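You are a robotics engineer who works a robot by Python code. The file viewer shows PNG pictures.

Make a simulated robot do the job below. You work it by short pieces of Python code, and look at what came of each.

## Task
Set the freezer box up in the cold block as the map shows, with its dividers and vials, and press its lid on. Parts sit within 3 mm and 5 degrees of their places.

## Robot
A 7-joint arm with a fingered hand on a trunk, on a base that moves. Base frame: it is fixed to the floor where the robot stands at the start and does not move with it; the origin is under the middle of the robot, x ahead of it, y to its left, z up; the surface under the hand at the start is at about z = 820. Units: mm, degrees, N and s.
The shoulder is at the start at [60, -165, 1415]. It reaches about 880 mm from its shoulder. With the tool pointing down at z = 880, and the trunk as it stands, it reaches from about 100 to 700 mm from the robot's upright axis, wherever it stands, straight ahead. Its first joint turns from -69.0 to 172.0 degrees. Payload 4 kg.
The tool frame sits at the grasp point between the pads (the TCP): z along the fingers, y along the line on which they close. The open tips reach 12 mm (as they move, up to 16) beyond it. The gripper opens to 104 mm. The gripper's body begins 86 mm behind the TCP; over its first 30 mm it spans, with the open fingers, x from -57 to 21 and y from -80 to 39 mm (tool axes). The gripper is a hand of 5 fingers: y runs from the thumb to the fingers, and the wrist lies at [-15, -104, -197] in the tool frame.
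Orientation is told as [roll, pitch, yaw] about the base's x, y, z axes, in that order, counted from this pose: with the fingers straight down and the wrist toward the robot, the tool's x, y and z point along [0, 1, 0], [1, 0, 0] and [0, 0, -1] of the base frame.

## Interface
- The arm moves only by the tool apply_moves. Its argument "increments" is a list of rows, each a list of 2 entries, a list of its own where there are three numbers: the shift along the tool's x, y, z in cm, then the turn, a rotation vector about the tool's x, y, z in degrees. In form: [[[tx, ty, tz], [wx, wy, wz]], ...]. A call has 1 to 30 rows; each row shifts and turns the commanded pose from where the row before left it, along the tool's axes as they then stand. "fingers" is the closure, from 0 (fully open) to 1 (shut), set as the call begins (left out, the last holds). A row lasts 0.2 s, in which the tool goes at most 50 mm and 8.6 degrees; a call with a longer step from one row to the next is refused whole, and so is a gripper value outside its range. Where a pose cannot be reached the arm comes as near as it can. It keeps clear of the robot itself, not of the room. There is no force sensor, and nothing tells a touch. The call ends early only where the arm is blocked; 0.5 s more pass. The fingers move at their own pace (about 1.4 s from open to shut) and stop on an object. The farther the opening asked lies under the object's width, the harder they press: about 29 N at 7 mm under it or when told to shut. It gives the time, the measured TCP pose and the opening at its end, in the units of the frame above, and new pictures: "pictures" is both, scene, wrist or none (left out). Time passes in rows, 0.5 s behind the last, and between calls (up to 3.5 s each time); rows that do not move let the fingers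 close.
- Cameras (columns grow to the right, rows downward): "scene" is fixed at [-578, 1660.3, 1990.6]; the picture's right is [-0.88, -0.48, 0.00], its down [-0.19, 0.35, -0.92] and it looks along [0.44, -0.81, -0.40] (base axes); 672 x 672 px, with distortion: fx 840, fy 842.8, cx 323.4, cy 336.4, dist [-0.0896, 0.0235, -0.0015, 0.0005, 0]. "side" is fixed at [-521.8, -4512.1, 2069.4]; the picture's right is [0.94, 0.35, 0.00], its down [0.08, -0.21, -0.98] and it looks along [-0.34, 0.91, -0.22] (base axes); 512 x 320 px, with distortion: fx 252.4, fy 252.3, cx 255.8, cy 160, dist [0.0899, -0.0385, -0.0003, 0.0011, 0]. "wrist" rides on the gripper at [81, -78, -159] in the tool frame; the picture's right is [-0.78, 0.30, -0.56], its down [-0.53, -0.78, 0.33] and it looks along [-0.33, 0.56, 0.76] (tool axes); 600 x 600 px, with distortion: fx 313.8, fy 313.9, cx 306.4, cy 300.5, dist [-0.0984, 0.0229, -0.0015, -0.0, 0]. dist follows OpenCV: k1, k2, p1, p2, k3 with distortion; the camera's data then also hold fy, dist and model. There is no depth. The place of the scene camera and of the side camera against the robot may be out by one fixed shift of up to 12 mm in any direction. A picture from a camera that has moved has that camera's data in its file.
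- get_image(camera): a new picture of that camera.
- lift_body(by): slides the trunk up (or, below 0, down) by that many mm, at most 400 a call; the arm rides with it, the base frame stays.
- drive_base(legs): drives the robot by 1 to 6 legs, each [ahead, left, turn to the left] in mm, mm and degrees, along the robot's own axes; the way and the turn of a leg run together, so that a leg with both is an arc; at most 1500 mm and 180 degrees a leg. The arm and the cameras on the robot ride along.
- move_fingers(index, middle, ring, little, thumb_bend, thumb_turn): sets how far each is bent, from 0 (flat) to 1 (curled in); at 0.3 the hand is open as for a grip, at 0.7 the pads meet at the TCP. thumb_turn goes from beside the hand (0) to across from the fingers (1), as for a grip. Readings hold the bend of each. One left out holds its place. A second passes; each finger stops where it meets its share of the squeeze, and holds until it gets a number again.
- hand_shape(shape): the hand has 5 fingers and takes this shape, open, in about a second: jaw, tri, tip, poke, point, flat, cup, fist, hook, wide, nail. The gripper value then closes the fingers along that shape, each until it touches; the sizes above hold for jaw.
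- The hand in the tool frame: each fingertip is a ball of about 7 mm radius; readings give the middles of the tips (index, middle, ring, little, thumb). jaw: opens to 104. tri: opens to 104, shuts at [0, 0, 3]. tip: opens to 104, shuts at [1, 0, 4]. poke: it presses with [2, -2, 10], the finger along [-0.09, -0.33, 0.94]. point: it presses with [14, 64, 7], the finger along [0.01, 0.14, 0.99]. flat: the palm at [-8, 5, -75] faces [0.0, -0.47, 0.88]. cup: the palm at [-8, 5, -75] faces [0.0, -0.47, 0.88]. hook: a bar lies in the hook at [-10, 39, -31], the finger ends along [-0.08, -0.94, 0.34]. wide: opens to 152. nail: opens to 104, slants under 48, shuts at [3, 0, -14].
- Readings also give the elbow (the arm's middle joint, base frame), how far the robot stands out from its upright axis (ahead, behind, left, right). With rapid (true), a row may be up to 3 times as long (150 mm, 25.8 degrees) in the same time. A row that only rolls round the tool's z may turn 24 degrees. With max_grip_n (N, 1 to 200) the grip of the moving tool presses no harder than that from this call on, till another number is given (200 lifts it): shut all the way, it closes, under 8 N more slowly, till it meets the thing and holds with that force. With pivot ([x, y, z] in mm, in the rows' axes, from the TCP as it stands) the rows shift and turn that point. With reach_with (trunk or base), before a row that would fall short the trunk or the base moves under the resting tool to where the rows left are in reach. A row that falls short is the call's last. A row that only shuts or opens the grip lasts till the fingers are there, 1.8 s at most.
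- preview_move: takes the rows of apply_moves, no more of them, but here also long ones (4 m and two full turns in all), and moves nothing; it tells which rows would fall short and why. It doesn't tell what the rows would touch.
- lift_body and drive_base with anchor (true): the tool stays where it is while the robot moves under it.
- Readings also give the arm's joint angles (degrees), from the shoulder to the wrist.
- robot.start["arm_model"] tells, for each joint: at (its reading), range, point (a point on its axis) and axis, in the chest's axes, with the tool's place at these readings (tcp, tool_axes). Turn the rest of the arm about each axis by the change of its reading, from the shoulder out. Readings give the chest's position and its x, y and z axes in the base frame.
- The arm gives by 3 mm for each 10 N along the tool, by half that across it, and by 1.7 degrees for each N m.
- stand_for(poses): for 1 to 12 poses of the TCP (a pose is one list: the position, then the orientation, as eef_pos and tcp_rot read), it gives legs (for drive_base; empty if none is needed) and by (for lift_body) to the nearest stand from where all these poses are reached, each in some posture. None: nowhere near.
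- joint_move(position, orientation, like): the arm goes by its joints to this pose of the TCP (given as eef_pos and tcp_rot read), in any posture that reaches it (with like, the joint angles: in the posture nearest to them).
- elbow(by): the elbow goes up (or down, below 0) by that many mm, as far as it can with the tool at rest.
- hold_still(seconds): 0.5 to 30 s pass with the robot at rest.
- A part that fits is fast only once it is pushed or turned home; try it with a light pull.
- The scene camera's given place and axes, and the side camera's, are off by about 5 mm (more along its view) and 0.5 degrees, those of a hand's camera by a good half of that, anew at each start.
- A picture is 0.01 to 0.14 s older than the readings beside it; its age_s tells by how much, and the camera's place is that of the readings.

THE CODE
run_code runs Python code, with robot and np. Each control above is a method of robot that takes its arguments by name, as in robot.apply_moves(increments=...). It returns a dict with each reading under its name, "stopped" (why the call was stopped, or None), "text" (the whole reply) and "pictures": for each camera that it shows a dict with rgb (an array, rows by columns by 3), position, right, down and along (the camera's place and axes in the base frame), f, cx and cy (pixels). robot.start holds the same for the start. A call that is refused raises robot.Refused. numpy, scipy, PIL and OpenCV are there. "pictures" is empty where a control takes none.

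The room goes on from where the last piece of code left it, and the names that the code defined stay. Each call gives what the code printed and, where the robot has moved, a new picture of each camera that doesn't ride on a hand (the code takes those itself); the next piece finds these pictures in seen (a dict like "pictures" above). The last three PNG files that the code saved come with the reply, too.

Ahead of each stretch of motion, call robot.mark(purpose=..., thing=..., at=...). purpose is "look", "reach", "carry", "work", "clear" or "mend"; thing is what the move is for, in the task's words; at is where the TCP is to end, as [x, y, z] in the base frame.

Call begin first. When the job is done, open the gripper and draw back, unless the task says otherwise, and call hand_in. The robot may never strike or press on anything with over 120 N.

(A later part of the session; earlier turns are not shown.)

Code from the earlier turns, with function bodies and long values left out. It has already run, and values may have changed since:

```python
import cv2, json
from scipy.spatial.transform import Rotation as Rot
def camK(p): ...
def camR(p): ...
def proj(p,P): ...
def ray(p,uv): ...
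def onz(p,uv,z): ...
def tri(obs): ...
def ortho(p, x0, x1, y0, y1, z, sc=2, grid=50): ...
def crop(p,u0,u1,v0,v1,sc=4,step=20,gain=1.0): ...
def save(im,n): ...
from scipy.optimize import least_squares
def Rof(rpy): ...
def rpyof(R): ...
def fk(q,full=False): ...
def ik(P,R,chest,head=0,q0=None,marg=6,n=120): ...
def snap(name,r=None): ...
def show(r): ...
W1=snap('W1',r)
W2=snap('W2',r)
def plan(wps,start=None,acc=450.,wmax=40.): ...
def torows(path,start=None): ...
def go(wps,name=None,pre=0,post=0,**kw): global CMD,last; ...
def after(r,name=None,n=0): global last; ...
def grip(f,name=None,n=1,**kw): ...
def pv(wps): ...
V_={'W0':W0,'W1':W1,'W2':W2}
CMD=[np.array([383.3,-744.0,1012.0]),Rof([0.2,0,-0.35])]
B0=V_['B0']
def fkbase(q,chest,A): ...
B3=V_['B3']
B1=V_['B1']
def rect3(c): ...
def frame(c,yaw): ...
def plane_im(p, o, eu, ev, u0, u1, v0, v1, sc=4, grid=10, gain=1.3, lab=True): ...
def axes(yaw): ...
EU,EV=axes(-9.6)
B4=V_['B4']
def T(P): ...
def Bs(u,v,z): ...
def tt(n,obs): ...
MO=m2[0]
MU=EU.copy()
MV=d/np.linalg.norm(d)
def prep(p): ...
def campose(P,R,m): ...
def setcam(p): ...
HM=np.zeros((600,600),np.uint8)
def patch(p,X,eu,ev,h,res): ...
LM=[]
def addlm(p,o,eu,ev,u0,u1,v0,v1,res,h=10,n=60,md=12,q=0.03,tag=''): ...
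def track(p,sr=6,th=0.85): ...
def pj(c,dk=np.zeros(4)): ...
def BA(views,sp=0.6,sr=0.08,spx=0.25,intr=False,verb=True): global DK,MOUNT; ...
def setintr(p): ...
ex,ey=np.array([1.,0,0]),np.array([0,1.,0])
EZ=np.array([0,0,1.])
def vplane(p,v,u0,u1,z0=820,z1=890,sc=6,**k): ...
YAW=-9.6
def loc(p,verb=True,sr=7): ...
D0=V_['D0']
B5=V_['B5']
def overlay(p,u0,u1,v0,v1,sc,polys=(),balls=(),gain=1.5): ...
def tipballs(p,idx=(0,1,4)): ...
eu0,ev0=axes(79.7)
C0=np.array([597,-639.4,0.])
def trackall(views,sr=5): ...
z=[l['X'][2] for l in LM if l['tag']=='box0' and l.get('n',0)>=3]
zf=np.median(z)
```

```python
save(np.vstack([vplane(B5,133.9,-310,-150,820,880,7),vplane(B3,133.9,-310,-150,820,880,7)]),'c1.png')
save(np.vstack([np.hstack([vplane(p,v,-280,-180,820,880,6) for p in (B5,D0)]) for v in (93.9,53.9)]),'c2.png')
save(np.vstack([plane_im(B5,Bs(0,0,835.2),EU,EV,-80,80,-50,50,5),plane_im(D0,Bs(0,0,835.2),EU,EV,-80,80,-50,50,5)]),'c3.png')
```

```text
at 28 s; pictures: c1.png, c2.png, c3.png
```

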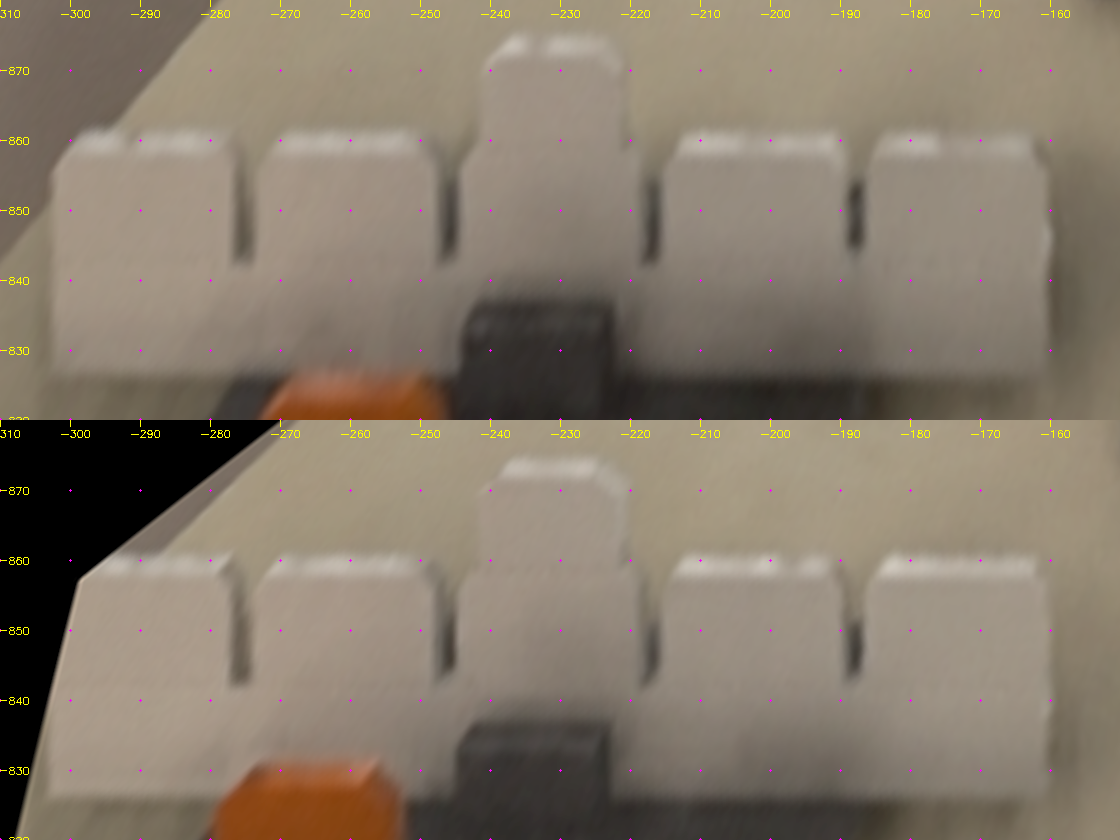

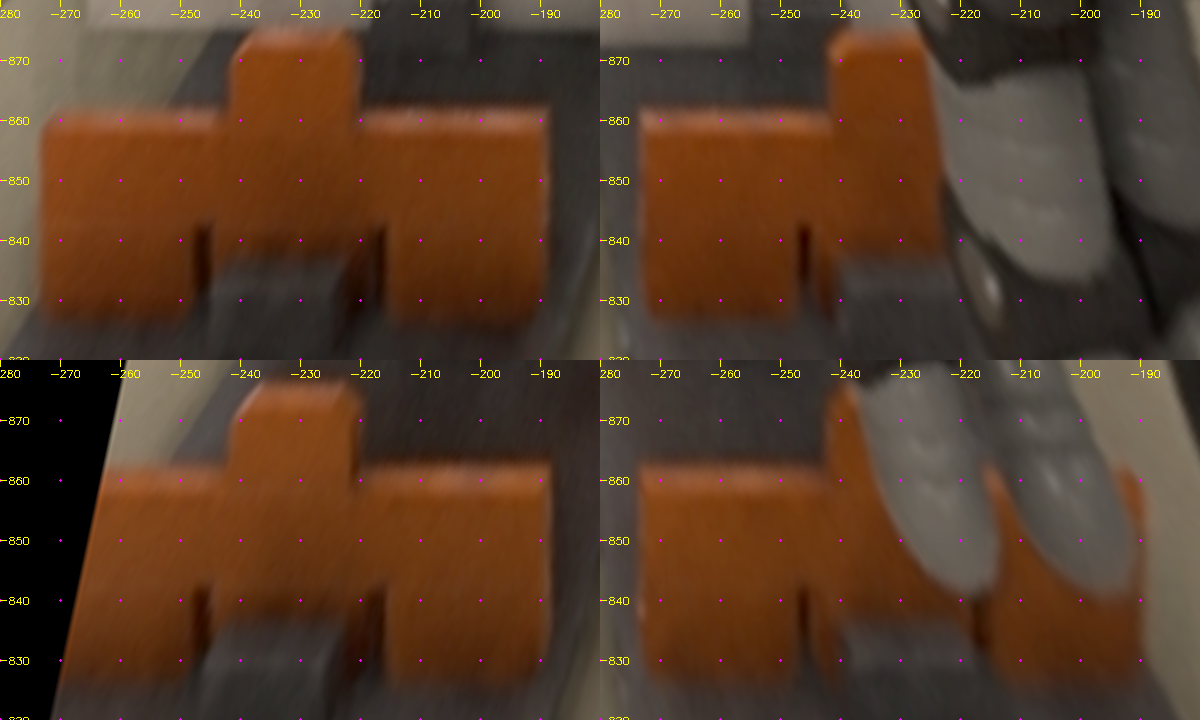

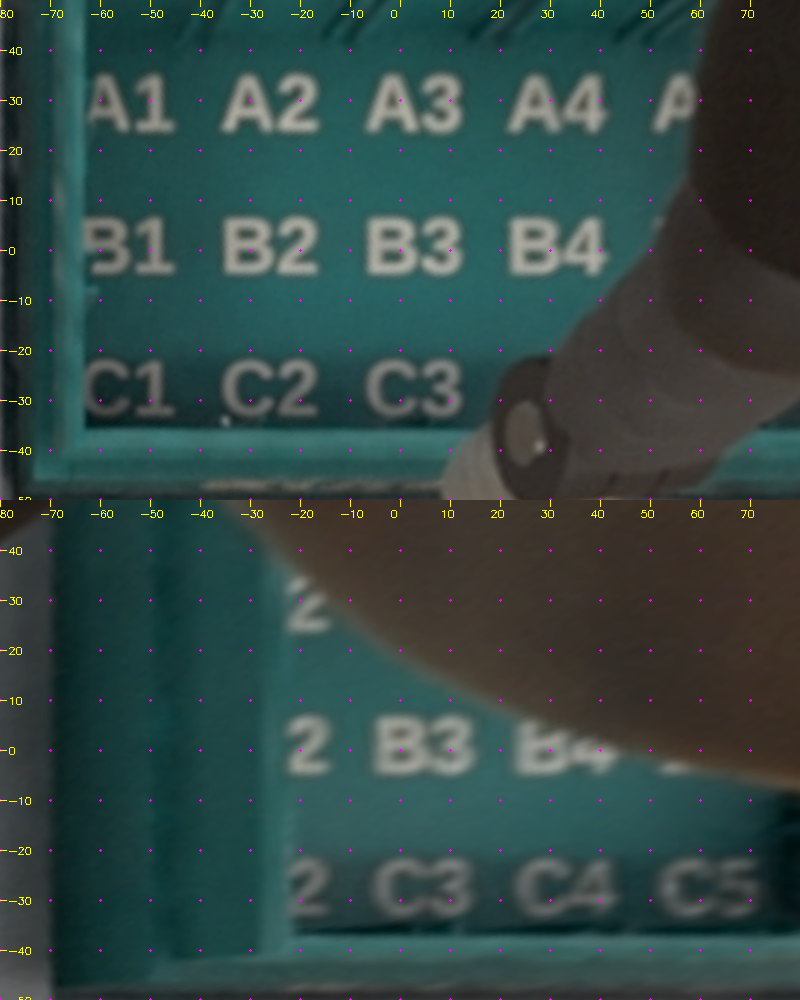

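```python
from scipy.ndimage import map_coordinates,gaussian_filter
def feat(p,kind):
    k='F'+kind
    if k not in p:
        a=p['rgb'].astype(float)
        p[k]={'rgb':a,'lum':a.mean(2,keepdims=True),'or':(a[...,0]-a[...,2])[...,None],'red':a[...,:1],'teal':(a[...,1]-a[...,0])[...,None]}[kind]
    return p[k]
def edgepts(p,X,D,kind='rgb',sr=2.5,pol=None,minG=4,mask=None):
    """X points, D 3d directions. returns index, found uv, normal"""
    uv=proj(p,X); t=proj(p,X+D*0.5)-uv; t/=np.linalg.norm(t,axis=1,keepdims=True); n=np.c_[t[:,1],-t[:,0]]
    ok=(uv.min(1)>4)&(uv.max(1)<595); ui=np.clip(uv,0,599).astype(int)
    if mask is not None: ok&=mask[ui[:,1],ui[:,0]]==0
    s_=np.arange(-sr-1,sr+1.01,.25); F=feat(p,kind); prof=0
    for a in (-1,0,1):
        Q=uv[:,None,:]+s_[None,:,None]*n[:,None,:]+a*t[:,None,:]
        prof=prof+np.stack([map_coordinates(F[...,c],[Q[...,1],Q[...,0]],order=1,mode='nearest') for c in range(F.shape[2])],-1)/3
    g=(prof[:,4:]-prof[:,:-4]); sg=s_[2:-2]
    if pol is None: G=np.linalg.norm(g,axis=2)
    else:
        sgn=np.sign(np.einsum('ij,ij->i',proj(p,X+pol*0.5)-uv,n)); G=-g[...,0]*sgn[:,None]
    G=gaussian_filter(G,(0,1.2),mode='nearest')
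    k=G.argmax(1); ok&=(k>0)&(k<G.shape[1]-1); k=np.clip(k,1,G.shape[1]-2); i=np.arange(len(k)); a,b,c=G[i,k-1],G[i,k],G[i,k+1]
    ok&=b>minG; off=sg[k]+.25*.5*(a-c)/np.minimum(a-2*b+c,-1e-6)
    return ok,uv+off[:,None]*n,n
def handmask(p):
    m=HM.copy(); return m
def seg(a,b,st=3.,mg=2.):
    a=np.array(a,float);b=np.array(b,float);L=np.linalg.norm(b-a);n=max(int((L-2*mg)/st),1); t=(mg+(np.arange(n)+.5)/n*(L-2*mg))/L
    return t
# box edges: (name, fn(shape)->a,b)
def boxedges(sh):
    a,b,w,H,A,B,Hs=sh
    E={'ifar':((-a,b,H),(a,b,H)),'ofar':((-a,b+w,H),(a,b+w,H)),'inear':((-a,-b,H),(a,-b,H)),'ileft':((-a,-b,H),(-a,b,H)),'oright':((a+w,-b,H),(a+w,b,H)),
       'oleft':((-a-w,-b,H),(-a-w,b,H)),'sleft':((-A,-B,Hs),(-A,B,Hs)),'iright':((a,-b,H),(a,b,H))}
    return E
def bpose(c,yaw,P):
    eu,ev=axes(yaw); P=np.array(P,float); return np.array(c)+P[...,:1]*eu+P[...,1:2]*ev+P[...,2:3]*EZ
use={'W1':['ofar','oright','ileft','inear'],'W2':['ofar','oright','ileft'],'B0':['ofar','inear','ileft','sleft'],'B1':['ofar','inear','ileft','sleft','oright'],'B5':['ofar','inear','ileft','oright'],'D0':['inear','ileft','oright']}
x=np.array([71.3,42.3,2.2,34.5,76.5,48,21, 597.5,-639.4,79.7, *Bs(1.5,0,0)[:2],YAW,837.1])
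def pts(x,n,e,t):
    a,b=boxedges(x[:7])[e]; P=np.array(a)+t[:,None]*(np.array(b)-a)
    c,yw=((x[7],x[8],825.2),x[9]) if n in('W1','W2','B0','B1') else ((x[10],x[11],x[13]),x[12])
    return bpose(c,yw,P),bpose((0,0,0),yw,(np.array(b)-a)/np.linalg.norm(np.array(b)-a))
for it,sr in enumerate((2.5,2,1.5,1.5)):
    M=[]
    for n,es in use.items():
        for e in es:
            t=np.linspace(.04,.96,40); X,D=pts(x,n,e,t); ok,uv,nn=edgepts(V_[n],X,np.tile(D,(40,1)),'rgb',sr,mask=HM,minG=8)
            if ok.sum()>3: M.append((n,e,t[ok],uv[ok],nn[ok]))
    def f(x,split=False):
        R=[np.einsum('ij,ij->i',proj(V_[n],pts(x,n,e,t)[0])-uv,nn)/.3 for n,e,t,uv,nn in M]
        if split: return R
        return np.r_[np.concatenate(R),(x[13]-837.1)/.3,(x[6]-21)/1,(x[5]-48)/1,(x[2]-2.2)/.3]
    x=least_squares(f,x,loss='soft_l1').x
print(x,T(np.r_[x[10:12],0]))
for m,r_ in zip(M,f(x,True)): print(m[0],m[1],len(r_),round(np.median(r_)*.3,2),round(np.std(r_)*.3,2))
BX=x.copy()
```

```text
[  70.7    41.96    2.2    33.31   77.18   48.     20.17  597.42 -639.52   79.38  423.41 -365.42   -9.64  837.69] [1.43 0.05 0.  ]
W1 ofar 38 0.17 0.88
W1 oright 37 -0.03 0.2
W1 ileft 30 -0.13 0.22
W1 inear 40 -0.06 0.52
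W2 ofar 36 0.23 0.77
W2 oright 40 0.12 0.23
W2 ileft 40 -0.08 0.32
B0 ofar 33 -0.33 1.04
B0 inear 24 0.04 0.09
B0 ileft 40 0.05 0.06
B0 sleft 40 0.07 0.13
B1 ofar 11 -0.56 0.58
B1 inear 20 0.03 0.43
B1 ileft 40 0.0 0.1
B1 sleft 40 -0.03 0.14
B1 oright 7 0.62 0.63
B5 ofar 16 0.49 1.11
B5 inear 18 0.26 0.15
B5 ileft 35 -0.03 0.32
B5 oright 6 0.07 0.24
D0 inear 30 -0.18 0.07
D0 ileft 12 0.32 0.74
at 28 s; pictures: none, as the robot has not moved
```

```python
BU,BV,BZ=1.5,0.05,837.3
save(np.vstack([plane_im(p,Bs(BU,BV+41,BZ),EU,EZ,-75,60,-5,40,9,5,1.8) for p in (B4,B5)]),'c1.png')
save(plane_im(B4,Bs(BU,BV,BZ+32),EU,EV,-80,0,-50,50,10,5,1.8),'c2.png')
```

```text
at 28 s; pictures: c1.png, c2.png
```

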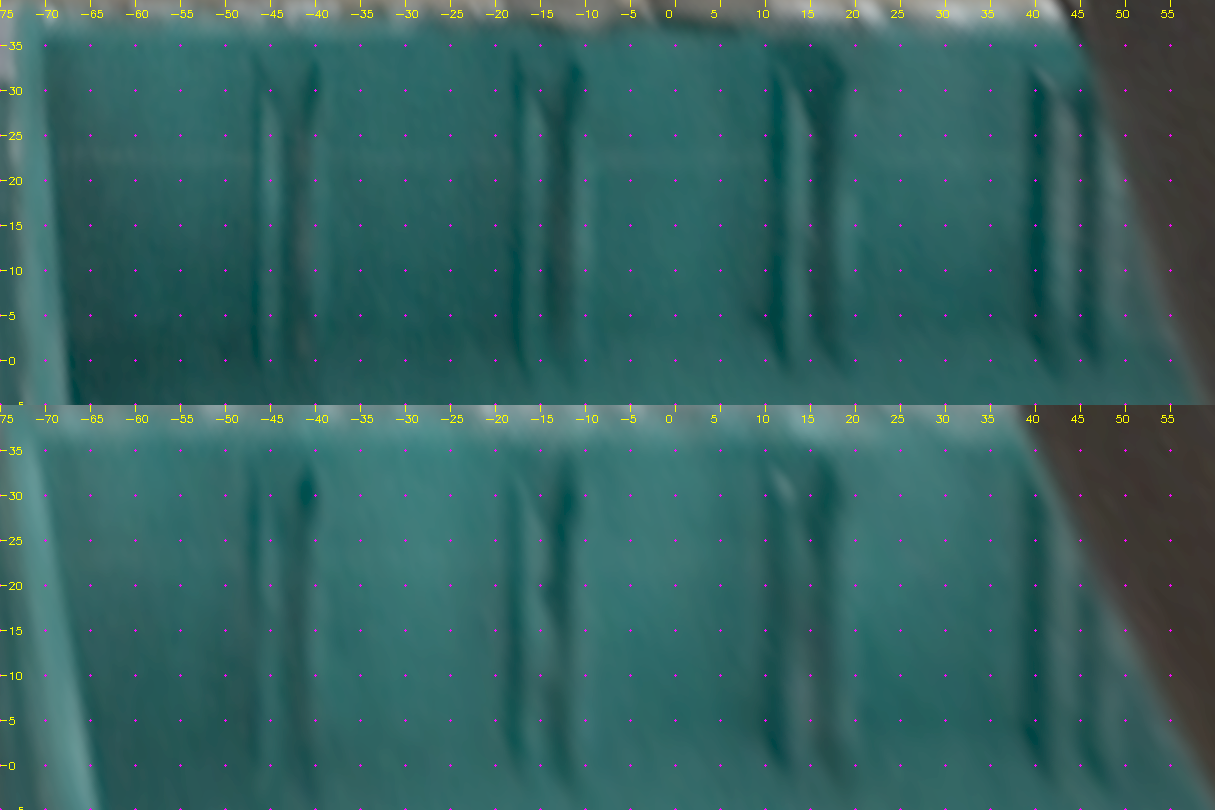

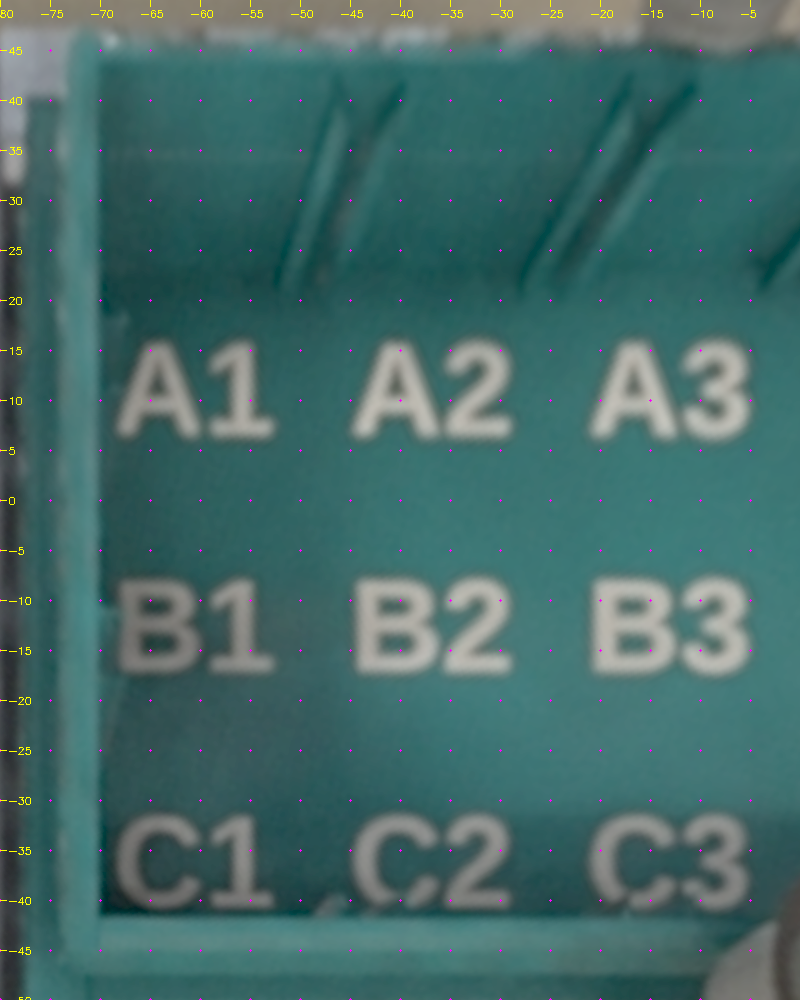

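```python
def platepoly(kind,sh):
    L,H,tw,th,t=sh
    if kind=='w':
        half=[(0,0),(L-1,0),(L,6),(L,H-3),(L-2,H),(46.5,H),(45,H-6),(45,15.5),(42,15.5),(42,H-6),(40.5,H),(17.5,H),(16,H-6),(16,15.5),(13,15.5),(13,H-6),(11.5,H),(tw,H),(tw,H+th-3),(tw-3,H+th),(0,H+th)]
    else:
        half=[(0,0),(11.5,0),(13,6),(13,16),(16,16),(16,6),(17.5,0),(L-1.5,0),(L,6),(L,H),(tw,H),(tw,H+th-3),(tw-3,H+th),(0,H+th)]
    return np.array(half[1:-1]+[(-a,b) for a,b in half[::-1][1:-1]],float)
def plate3d(C,R,P2,side):
    # R columns: length, normal, up
    return C+P2[:,:1]*R[:,0]+P2[:,1:]*R[:,2]+np.reshape(side,(-1,1))*R[:,1]
def Rplate(yaw,rv=(0,0,0)):
    eu,ev=axes(yaw); return np.c_[eu,ev,EZ]@Rot.from_rotvec(np.radians(rv)).as_matrix()
def platesil(p,kind,sh,C,R,sc=4):
    P=platepoly(kind,sh);t=sh[4]/2; m=np.zeros((600*sc,600*sc),np.uint8)
    Pd=np.concatenate([np.linspace(a,b,4,endpoint=False) for a,b in zip(P,np.roll(P,-1,0))])
    for sd in np.linspace(-t,t,5):
        uv=proj(p,plate3d(C,R,Pd,np.full(len(Pd),sd))); cv2.fillPoly(m,[np.round(((uv+.5)*sc-.5)*8).astype(np.int32)],1,8,3)
    return m
def platesamples(p,kind,sh,C,R,st=1.5):
    P=platepoly(kind,sh);Q=np.roll(P,-1,0);out=[]
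    fs=np.sign((p['position']-C)@R[:,1])
    for k,(a,b) in enumerate(zip(P,Q)):
        L=np.linalg.norm(b-a)
        if L<4: continue
        d=(b-a)/L; n2=np.array([d[1],-d[0]]); n3=n2[0]*R[:,0]+n2[1]*R[:,2]
        for t in seg(a,b,st,1.2):
            X=plate3d(C,R,(a+t*(b-a))[None],[0])[0]; vis=(p['position']-X)@n3>0
            out.append((k,t,-fs if vis else fs))
    return np.array(out)
def platepts(kind,sh,C,R,S):
    P=platepoly(kind,sh);Q=np.roll(P,-1,0);k=S[:,0].astype(int);d=Q[k]-P[k];X=plate3d(C,R,P[k]+S[:,1:2]*d,S[:,2]*sh[4]/2);d=d/np.linalg.norm(d,axis=1,keepdims=True)
    return X,d[:,:1]*R[:,0]+d[:,1:]*R[:,2],d[:,1:]*R[:,0]-d[:,:1]*R[:,2]
def colok(p,kind,uv):
    c=np.stack([map_coordinates(p['rgb'][...,i].astype(float),[uv[:,1],uv[:,0]],order=1,mode='nearest') for i in range(3)],1)
    r_,g,b=c.T
    if kind=='o': return (r_>1.45*g)&(r_>2*b)&(r_>50)
    return (r_>85)&(b>0.76*r_)&(g<1.0*r_+1)&(r_>b+4)
def platemeas(p,kind,sh,C,R,sr,mask=None):
    S=platesamples(p,kind,sh,C,R); X,D,N=platepts(kind,sh,C,R,S); sil=platesil(p,kind,sh,C,R)
    ok,uv,n=edgepts(p,X,D,'or' if kind=='o' else 'rgb',sr,pol=N if kind=='o' else None,minG=5,mask=mask)
    u0=proj(p,X); sg=np.sign(np.einsum('ij,ij->i',proj(p,X+N*.5)-u0,n))[:,None]; no=n*sg
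    for dd in (1.0,2.5):
        q=np.clip(((u0+no*dd+.5)*4).astype(int),0,2399); ok&=sil[q[:,1],q[:,0]]==0
    ok&=colok(p,kind,uv-no*1.7)&~colok(p,kind,uv+no*2.2)
    return S[ok],uv[ok],no[ok]
SH={'w':np.array([70.8,31.8,10,14,2.4]),'o':np.array([41.7,32,10,14,2.4])}
DIV={'w1':['w',15.3],'w2':['w',135.1],'o1':['o',-64.6],'o2':['o',-24.6],'o3':['o',55.3],'o4':['o',95.3]}
names=list(DIV); x=np.r_[SH['w'],SH['o'],np.concatenate([[-231.2,DIV[n][1],0,0] for n in names]),826.7]
def dpose(x,i):
    u,v,a,b=x[10+4*i:14+4*i]; return Bs(u,v,x[-1]),Rplate(YAW+a,(b,0,0))
x00=x.copy()
for sr in (2.5,1.5,1.5):
    M=[]
    for vn in ('W0','B3','B4','B5','D0'):
        for i,n in enumerate(names):
            k=DIV[n][0]; sh=x[:5] if k=='w' else x[5:10]; C,R=dpose(x,i)
            if not (0<proj(V_[vn],C)[0][0]+80): continue
            S,uv,no=platemeas(V_[vn],k,sh,C,R,sr,HM)
            if len(S)>5: M.append((vn,i,k,S,uv,no))
    def f(x,split=False):
        R_=[np.einsum('ij,ij->i',proj(V_[vn],platepts(k,x[:5] if k=='w' else x[5:10],*dpose(x,i),S)[0])-uv,no)/.3 for vn,i,k,S,uv,no in M]
        if split: return R_
        return np.r_[np.concatenate(R_),(x-x00)/np.r_[[1,1,1,1,.3]*2,[2,2,.5,.5]*6,2]]
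    x=least_squares(f,x,loss='soft_l1').x
print(x[:10],x[-1]);print(x[10:-1].reshape(-1,4))
for m,r_ in zip(M,f(x,True)): print(m[0],names[m[1]],len(r_),round(np.median(r_)*.3,2),round(np.std(r_)*.3,2),end=' | ')
XD=x.copy()
```

```text
[70.67 31.88  9.83 14.07  2.42 41.55 31.55  9.7  13.85  2.53] 827.0702075220655
[[-231.01   14.51   -0.2    -0.13]
 [-231.21  134.47   -0.12    0.18]
 [-231.59  -64.97   -0.01    0.32]
 [-231.2   -25.17   -0.15    0.13]
 [-231.18   54.81   -0.11    0.36]
 [-231.25   94.76   -0.02    0.41]]
W0 w1 132 0.03 0.19 | W0 w2 172 0.03 0.26 | W0 o2 60 0.04 0.23 | W0 o3 112 -0.03 0.2 | W0 o4 107 0.02 0.2 | B3 w1 50 0.01 0.3 | B3 w2 122 0.02 0.33 | B3 o3 48 0.24 0.34 | B3 o4 82 0.15 0.32 | B4 w1 43 -0.11 0.36 | B4 w2 81 -0.05 0.43 | B4 o3 42 -0.36 0.43 | B4 o4 69 -0.02 0.3 | B5 w1 69 -0.1 0.37 | B5 w2 138 -0.02 0.31 | B5 o2 27 -0.02 0.15 | B5 o3 85 -0.07 0.35 | B5 o4 101 -0.11 0.25 | D0 w1 98 0.03 0.33 | D0 w2 87 0.04 0.33 | D0 o1 81 -0.04 0.16 | D0 o2 64 0.01 0.21 | D0 o3 74 -0.0 0.17 | D0 o4 50 0.12 0.26 |
at 28 s; pictures: none, as the robot has not moved
```

```python
OFF=np.array([-1.1,1.5,-0.6])
robot.mark(purpose='reach',thing='white divider',at=Bs(-231.6,14.6,869.3).tolist())
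r=go([(Bs(-231.6,14.6,869.3)-OFF,[0,0,YAW-0.1],70)],name='D1'); loc(V_['D1'])
r=grip(1.0,name='D2',max_grip_n=18); loc(V_['D2']); print(r['fingertips'],r['bend'])
def plateover(p,kind,C,R,u0=150,u1=380,v0=250,v1=450,sc=5,extra=()):
    P=platepoly(kind,SH[kind]);P=np.r_[P,P[:1]]; fs=np.sign((p['position']-C)@R[:,1])
    return overlay(p,u0,u1,v0,v1,sc,[plate3d(C,R,P,np.full(len(P),fs*1.2))]+list(extra))
SH={'w':XD[:5].copy(),'o':XD[5:10].copy()}
save(plateover(V_['D2'],'w',*dpose(XD,0)),'c1.png')
```

```text
D1 rows 3 t 28.9 stop None cmd [ 477.72 -139.58  869.9 ] meas-cmd [-1.02  1.48 -0.7 ] [-0.02 -0.1   0.2 ] grip 22.0
   !! ["joints allow a turn about the tool's z of: [20.0, -270.0]"]
  loc D1 108 med 0.04 d [ 0.04 -0.21  0.11  0.01  0.   -0.01] sd [0.28 0.21 0.32] TCP [-231.9    15.55  869.41] [ 0.05 -0.11 -9.51] off [-0.11  1.64 -0.49]
D2 rows 1 t 30.6 stop None cmd [ 477.72 -139.58  869.9 ] meas-cmd [-0.82  1.38 -0.4 ] [ 0.07 -0.21  0.2 ] grip 0.0
   !! ["joints allow a turn about the tool's z of: [20.0, -270.0]"]
  loc D2 108 med 0.04 d [ 0.06 -0.21  0.16 -0.    0.01 -0.  ] sd [0.28 0.21 0.32] TCP [-231.82   15.82  869.73] [ 0.08 -0.17 -9.49] off [ 0.14  1.52 -0.17]
[[9.6, 5.9, 4.6], [-9.0, 5.1, 4.2], [-24.1, -7.1, -60.2], [-36.0, -7.3, -66.0], [-0.3, -6.0, 1.4]] [0.7, 0.7, 0.98, 0.99, 0.71, 1.0]
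at 31 s; pictures: scene, side, c1.png
```

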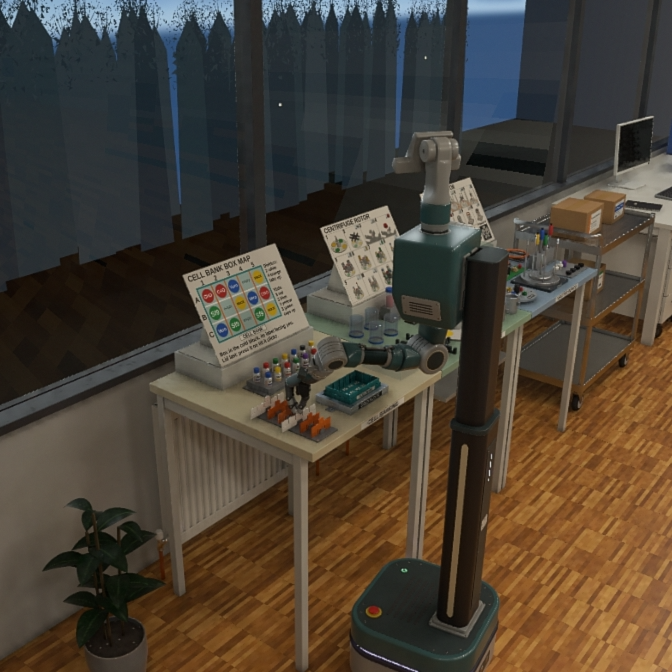

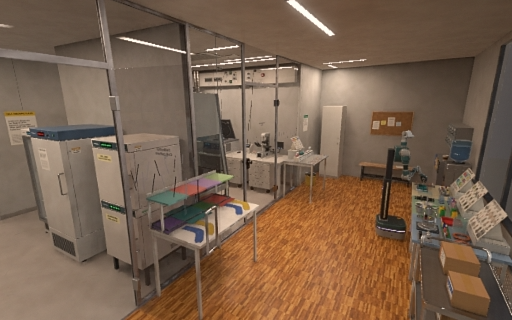

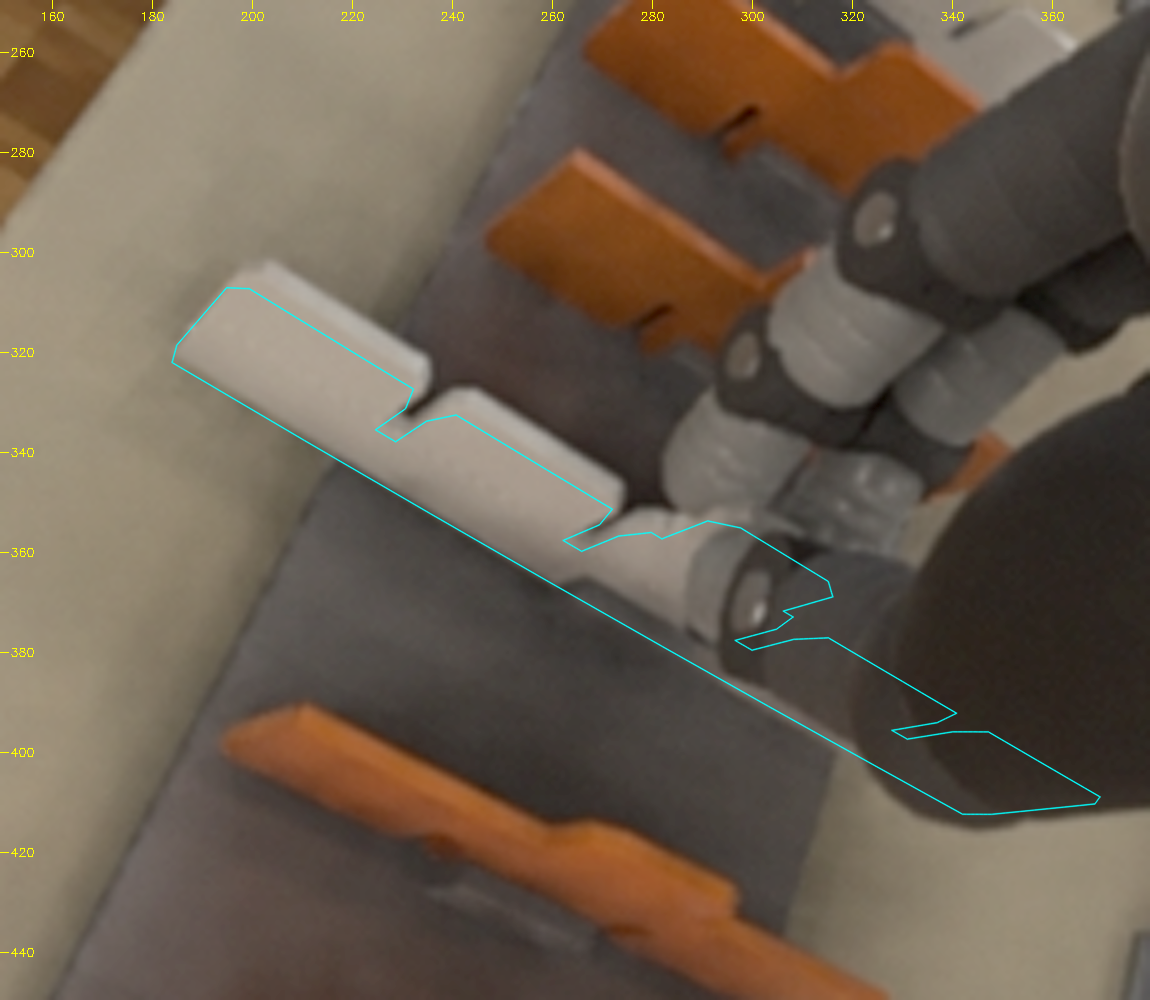

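```python
def fitplate(p,kind,C0,R0_,sig=(1.5,1.5,1.0,8,3,3),srs=(6,4,2.5,1.5,1.5),piv=38.,verb=True):
    """pose of the plate, about a pivot at the pinch point"""
    sh=SH[kind]; Pv=C0+piv*R0_[:,2]
    def pose(d):
        R=R0_@Rot.from_rotvec(np.radians(d[3:])).as_matrix(); return Pv+R0_@d[:3]-piv*R[:,2],R
    d=np.zeros(6)
    for sr in srs:
        S,uv,no=platemeas(p,kind,sh,*pose(d),sr)
        def f(d): return np.r_[np.einsum('ij,ij->i',proj(p,platepts(kind,sh,*pose(d),S)[0])-uv,no)/.5,d/np.array(sig)]
        so=least_squares(f,d,loss='soft_l1');d=so.x
    res=so.fun[:-6]*.5; C,R=pose(d)
    if verb: print('  plate n',len(S),'rms',res.std().round(2),'d',d,'sd',np.sqrt(np.diag(np.linalg.inv(so.jac.T@so.jac))))
    p['fituv']=uv
    return C,R
def inhand(p,C,R): return p['R'].T@(C-p['P']),p['R'].T@R
def world(p,h): return p['P']+p['R']@h[0],p['R']@h[1]
def ends(kind,C,R):
    L=SH[kind][0]; return T(plate3d(C,R,np.array([[-L,0],[0,0],[L,0],[0,32]]),np.zeros(4)))-[BU,BV,0]
C,R=fitplate(V_['D2'],'w',*dpose(XD,0),sig=(1,1,.3,3,1,1)); print(ends('w',C,R))
H0=inhand(V_['D2'],C,R); print(H0[0])
robot.mark(purpose='carry',thing='white divider',at=Bs(BU,BV+14.5,880).tolist())
c=CMD[0]; OFF=np.array([-0.6,1.0,0.3])
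r=go([(c+[0,0,22],None,60,5),(c+[0,0,62],None,140,22),(Bs(BU-25,BV+15,930)-OFF,[0,0,YAW],200,20),(Bs(BU-.4,BV+15,921)-OFF,[0,0,YAW],100)],name='D3'); loc(V_['D3']); print(r['fingertips'])
C,R=fitplate(V_['D3'],'w',*world(V_['D3'],H0)); print(ends('w',C,R))
save(plateover(V_['D3'],'w',C,R),'c1.png')
```

```text
plate n 89 rms 0.28 d [ 0.6   1.31  0.11 -2.14  0.74 -0.56] sd [0.14 0.2  0.31 0.18 0.45 0.27]
[[-303.06   15.31  828.1 ]
 [-232.4    14.35  827.21]
 [-161.74   13.39  826.32]
 [-231.98   15.61  859.18]]
[-0.98 -1.55 42.51]
D3 rows 12 t 33.5 stop None cmd [ 438.86 -368.59  920.7 ] meas-cmd [-1.86  1.59  0.5 ] [ 0.08 -0.12  0.1 ] grip 0.0
   !! ["joints allow a turn about the tool's z of: [70.0, -310.0]"]
  loc D3 127 med 0.04 d [ 0.85  0.23 -0.49  0.02 -0.03  0.04] sd [0.1  0.11 0.26] TCP [  1.2   14.6  921.23] [ 0.15 -0.17 -9.54] off [-1.07  0.97  0.53]
[[9.6, 5.9, 4.6], [-9.0, 5.1, 4.2], [-25.2, -4.9, -65.6], [-35.8, -5.8, -70.4], [-0.3, -6.0, 1.4]]
  plate n 125 rms 0.45 d [-0.54 -1.25  1.79 -1.28  0.28 -0.38] sd [0.23 0.38 0.75 0.19 0.62 0.29]
[[-70.8   12.62 881.9 ]
 [ -0.15  11.11 880.6 ]
 [ 70.49   9.6  879.31]
 [  0.47  13.09 912.54]]
at 33 s; pictures: scene, side, c1.png
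```

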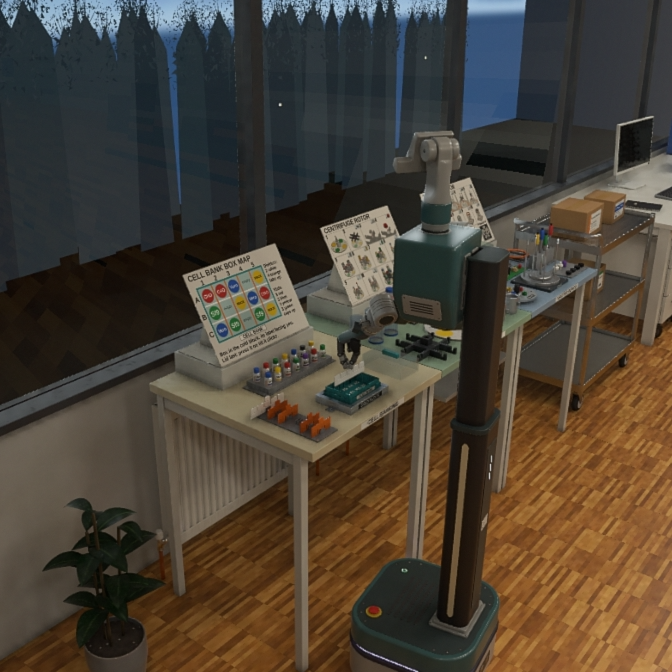

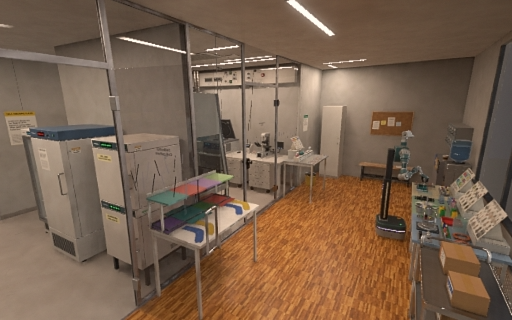

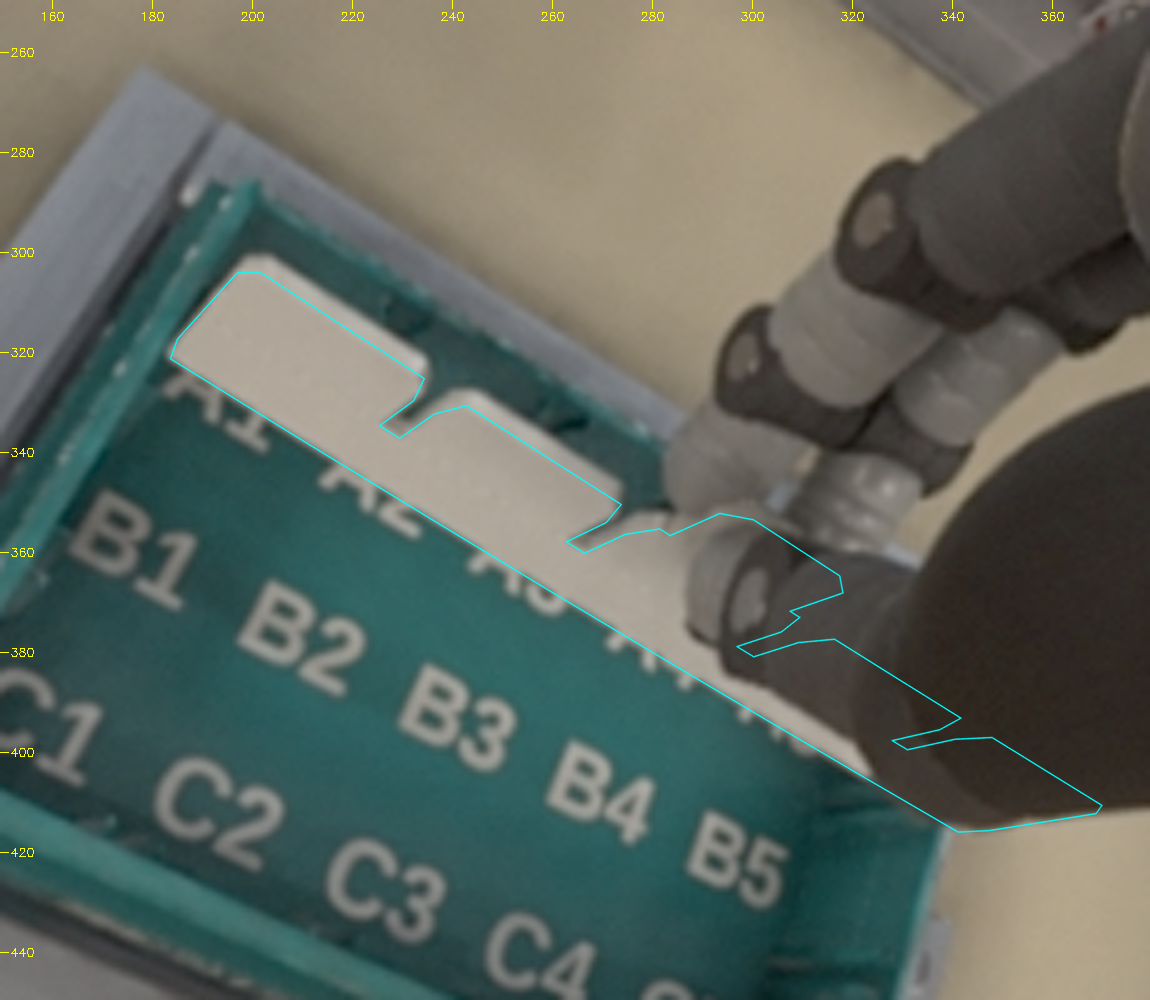

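```python
def fitplate(p,kind,C0,R0_,sig=(.5,.6,.2,8,.3,3),srs=(5,3,2,1.5,1.5),piv=38.,verb=True):
    sh=SH[kind]; Pv=C0+piv*R0_[:,2]; sig=np.r_[sig,.4]
    def pose(d):
        R=R0_@Rot.from_rotvec(np.radians(d[3:6])).as_matrix(); return Pv+R0_@d[:3]-piv*R[:,2],R
    d=np.zeros(7)
    for sr in srs:
        S,uv,no=platemeas(p,kind,sh,*pose(d),sr)
        def f(d): return np.r_[(np.einsum('ij,ij->i',proj(p,platepts(kind,sh,*pose(d),S)[0])-uv,no)+d[6])/.6,d/sig]
        n=len(S)
        def g(d):
            r_=f(d); e=r_[:n]; r_[:n]=np.sign(e)*np.sqrt(np.log1p((e/.8)**2))*.8; return r_
        so=least_squares(g,d);d=so.x
    res=f(d)[:n]*.6; C,R=pose(d)
    if verb: print('  plate n',len(S),'rms',res.std().round(2),'d',d,'sd',np.sqrt(np.diag(np.linalg.inv(so.jac.T@so.jac))))
    p['fit']=(S,uv,res)
    return C,R
C,R=fitplate(V_['D2'],'w',*dpose(XD,0),sig=(.5,1.5,.1,3,.1,1)); print(ends('w',C,R))
H0=inhand(V_['D2'],C,R); print(H0[0])
D3=V_['D3']
C,R=fitplate(D3,'w',*world(D3,H0),sig=(.3,.5,.2,8,.3,3)); print(ends('w',C,R))
S,uv,res=D3['fit']
for k in np.unique(S[:,0]): print(int(k),platepoly('w',SH['w'])[int(k)],res[S[:,0]==k].round(1))
im=plateover(D3,'w',C,R,170,350,280,430,7)
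for q in uv: cv2.circle(im,tuple(np.round((q-[170,280]+.5)*7-.5).astype(int).tolist()),2,(255,0,0),-1)
save(im,'c1.png')
save(plane_im(D3,Bs(BU,BV,BZ),EU,EV,-80,80,-50,50,7),'c2.png')
```

```text
plate n 91 rms 0.18 d [ 0.5   1.27  0.01 -1.87  0.01 -0.87  0.15] sd [0.1  0.23 0.1  0.45 0.1  0.2  0.16]
[[-302.68   15.81  827.09]
 [-232.02   14.49  827.1 ]
 [-161.36   13.16  827.11]
 [-232.     15.6   859.08]]
[-1.36 -1.41 42.62]
  plate n 123 rms 0.38 d [-0.29 -0.27  0.03 -1.49  0.21 -0.38  0.19] sd [0.12 0.2  0.19 0.47 0.27 0.15 0.17]
[[-70.15  13.88 879.  ]
 [  0.5   12.01 878.69]
 [ 71.14  10.15 878.39]
 [  0.68  13.95 910.63]]
20 [-9.83 42.95] [0.4]
22 [-11.5   31.88] [0.4 0.1]
23 [-13.    25.88] [0.8]
26 [-16.    25.88] [-0.8]
27 [-17.5   31.88] [ 0.   0.1  0.   0.   0.1 -0.1 -0.2 -0.1 -0.1 -0.  -0.  -0.   0. ]
28 [-40.5   31.88] [-0.1 -0.2]
29 [-42.    25.88] [0.5 0.6 0.6 0.7 0.6]
31 [-45.   15.5] [-0.  -0.2]
32 [-45.    25.88] [0.4 0.7]
33 [-46.5   31.88] [-0.  -0.  -0.1 -0.1 -0.  -0.  -0.  -0.   0.1  0.   0.  -0.   0. ]
35 [-70.67  28.88] [-0.  -0.1 -0.1 -0.1 -0.1 -0.2 -0.3 -0.3 -0.2 -0.1 -0.1 -0.1 -0.1]
36 [-70.67   6.  ] [-0.9 -1.1]
37 [-69.67   0.  ] [-0.   0.1  0.2  0.1 -0.1 -0.1  0.  -0.1 -0.2 -0.2 -0.1 -0.1 -0.   0.1  0.2  0.2 -0.   0.  -0.   0.   0.   0.   0.1  0.2 -1.6 -1.5 -1.5  0.   0.4
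  0.6  0.4  0.2  0.   0.   0.   0.1  0.1  0.2  0.3 -0.7 -0.6 -1.   0.6  0.1 -0.7 -0.8 -0.1  0.   0.1  0.1  0.   0.   0.   0.1  0.1  0.   0.  -0.
 -0.2 -0.1 -0.   0.   0.1  0.  -0.1 -0.2]
at 33 s; pictures: c1.png, c2.png
```

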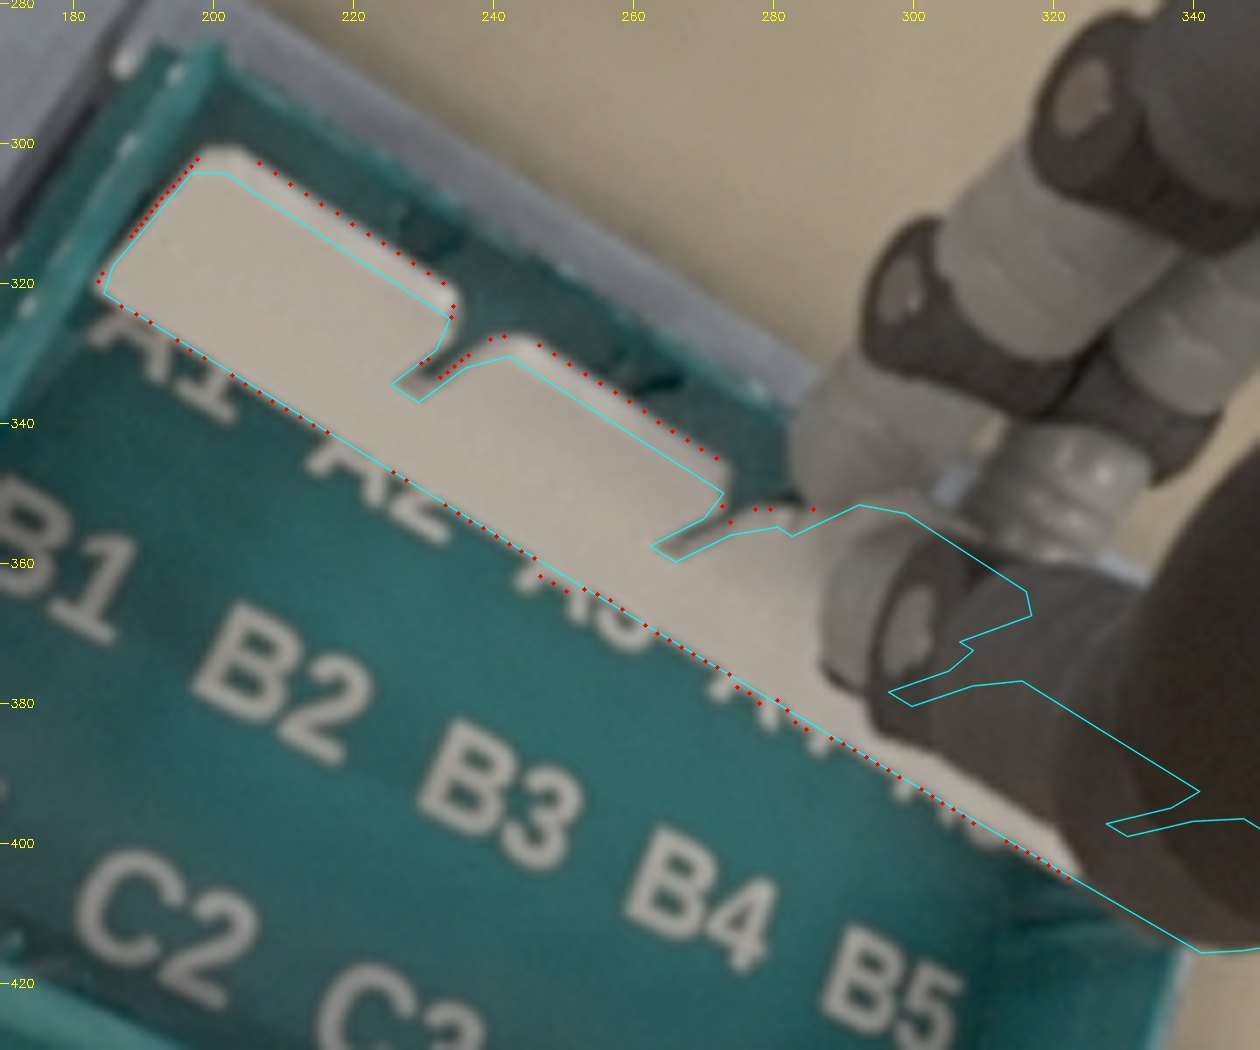

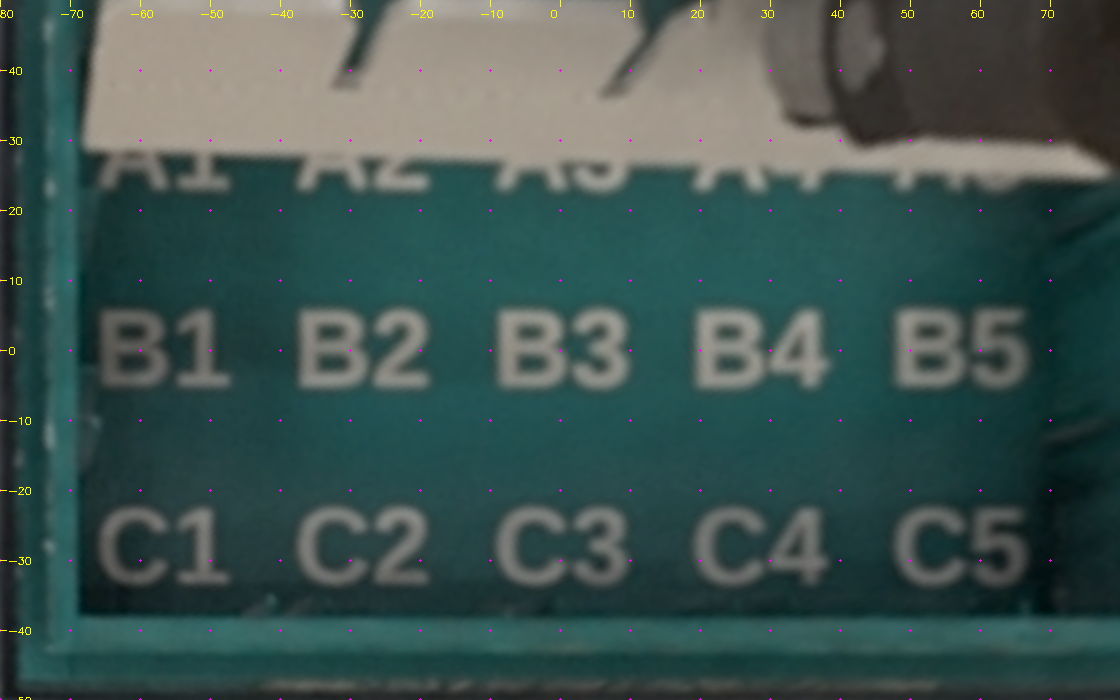

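```python
def target(p,C,R,Cd,Rd):
    dR=Rd@R.T; P=Cd+dR@(p['P']-C); return p['cmd']+P-p['P'],dR@p['cmdR']
Rd=Rplate(YAW-0.04)
P1,R1=target(D3,C,R,Bs(BU,BV+14.5,873.5),Rd)
H1=inhand(D3,C,R)
r=go([(P1,R1,40)],name='D4'); D4=loc(V_['D4'])
C,R=fitplate(D4,'w',*world(D4,H1),sig=(.3,.3,.2,2,.3,1)); print(ends('w',C,R))
save(plateover(D4,'w',C,R,170,350,280,430,7),'c1.png')
save(plane_im(D4,Bs(BU,BV,871),EU,EV,-80,80,-50,50,7),'c2.png')
```

```text
D4 rows 3 t 34.7 stop None cmd [ 438.86 -367.84  915.58] meas-cmd [-2.36  1.54  0.12] [-0.23  0.21  0.41] grip 0.0
   !! ["joints allow a turn about the tool's z of: [80.0, -310.0]"]
  loc D4 140 med 0.04 d [-0.21 -0.02 -0.52  0.02 -0.06 -0.08] sd [0.11 0.11 0.27] TCP [  0.39  14.23 915.66] [-0.46 -3.39 -7.86] off [-1.29  1.08  0.08]
  plate n 110 rms 0.24 d [-0.01 -0.1   0.03  0.05  0.14 -0.4   0.24] sd [0.11 0.18 0.19 0.42 0.27 0.16 0.16]
[[-70.65  14.33 872.92]
 [  0.03  14.02 873.09]
 [ 70.7   13.71 873.26]
 [ -0.05  14.12 905.09]]
at 35 s; pictures: scene, side, c1.png, c2.png
```

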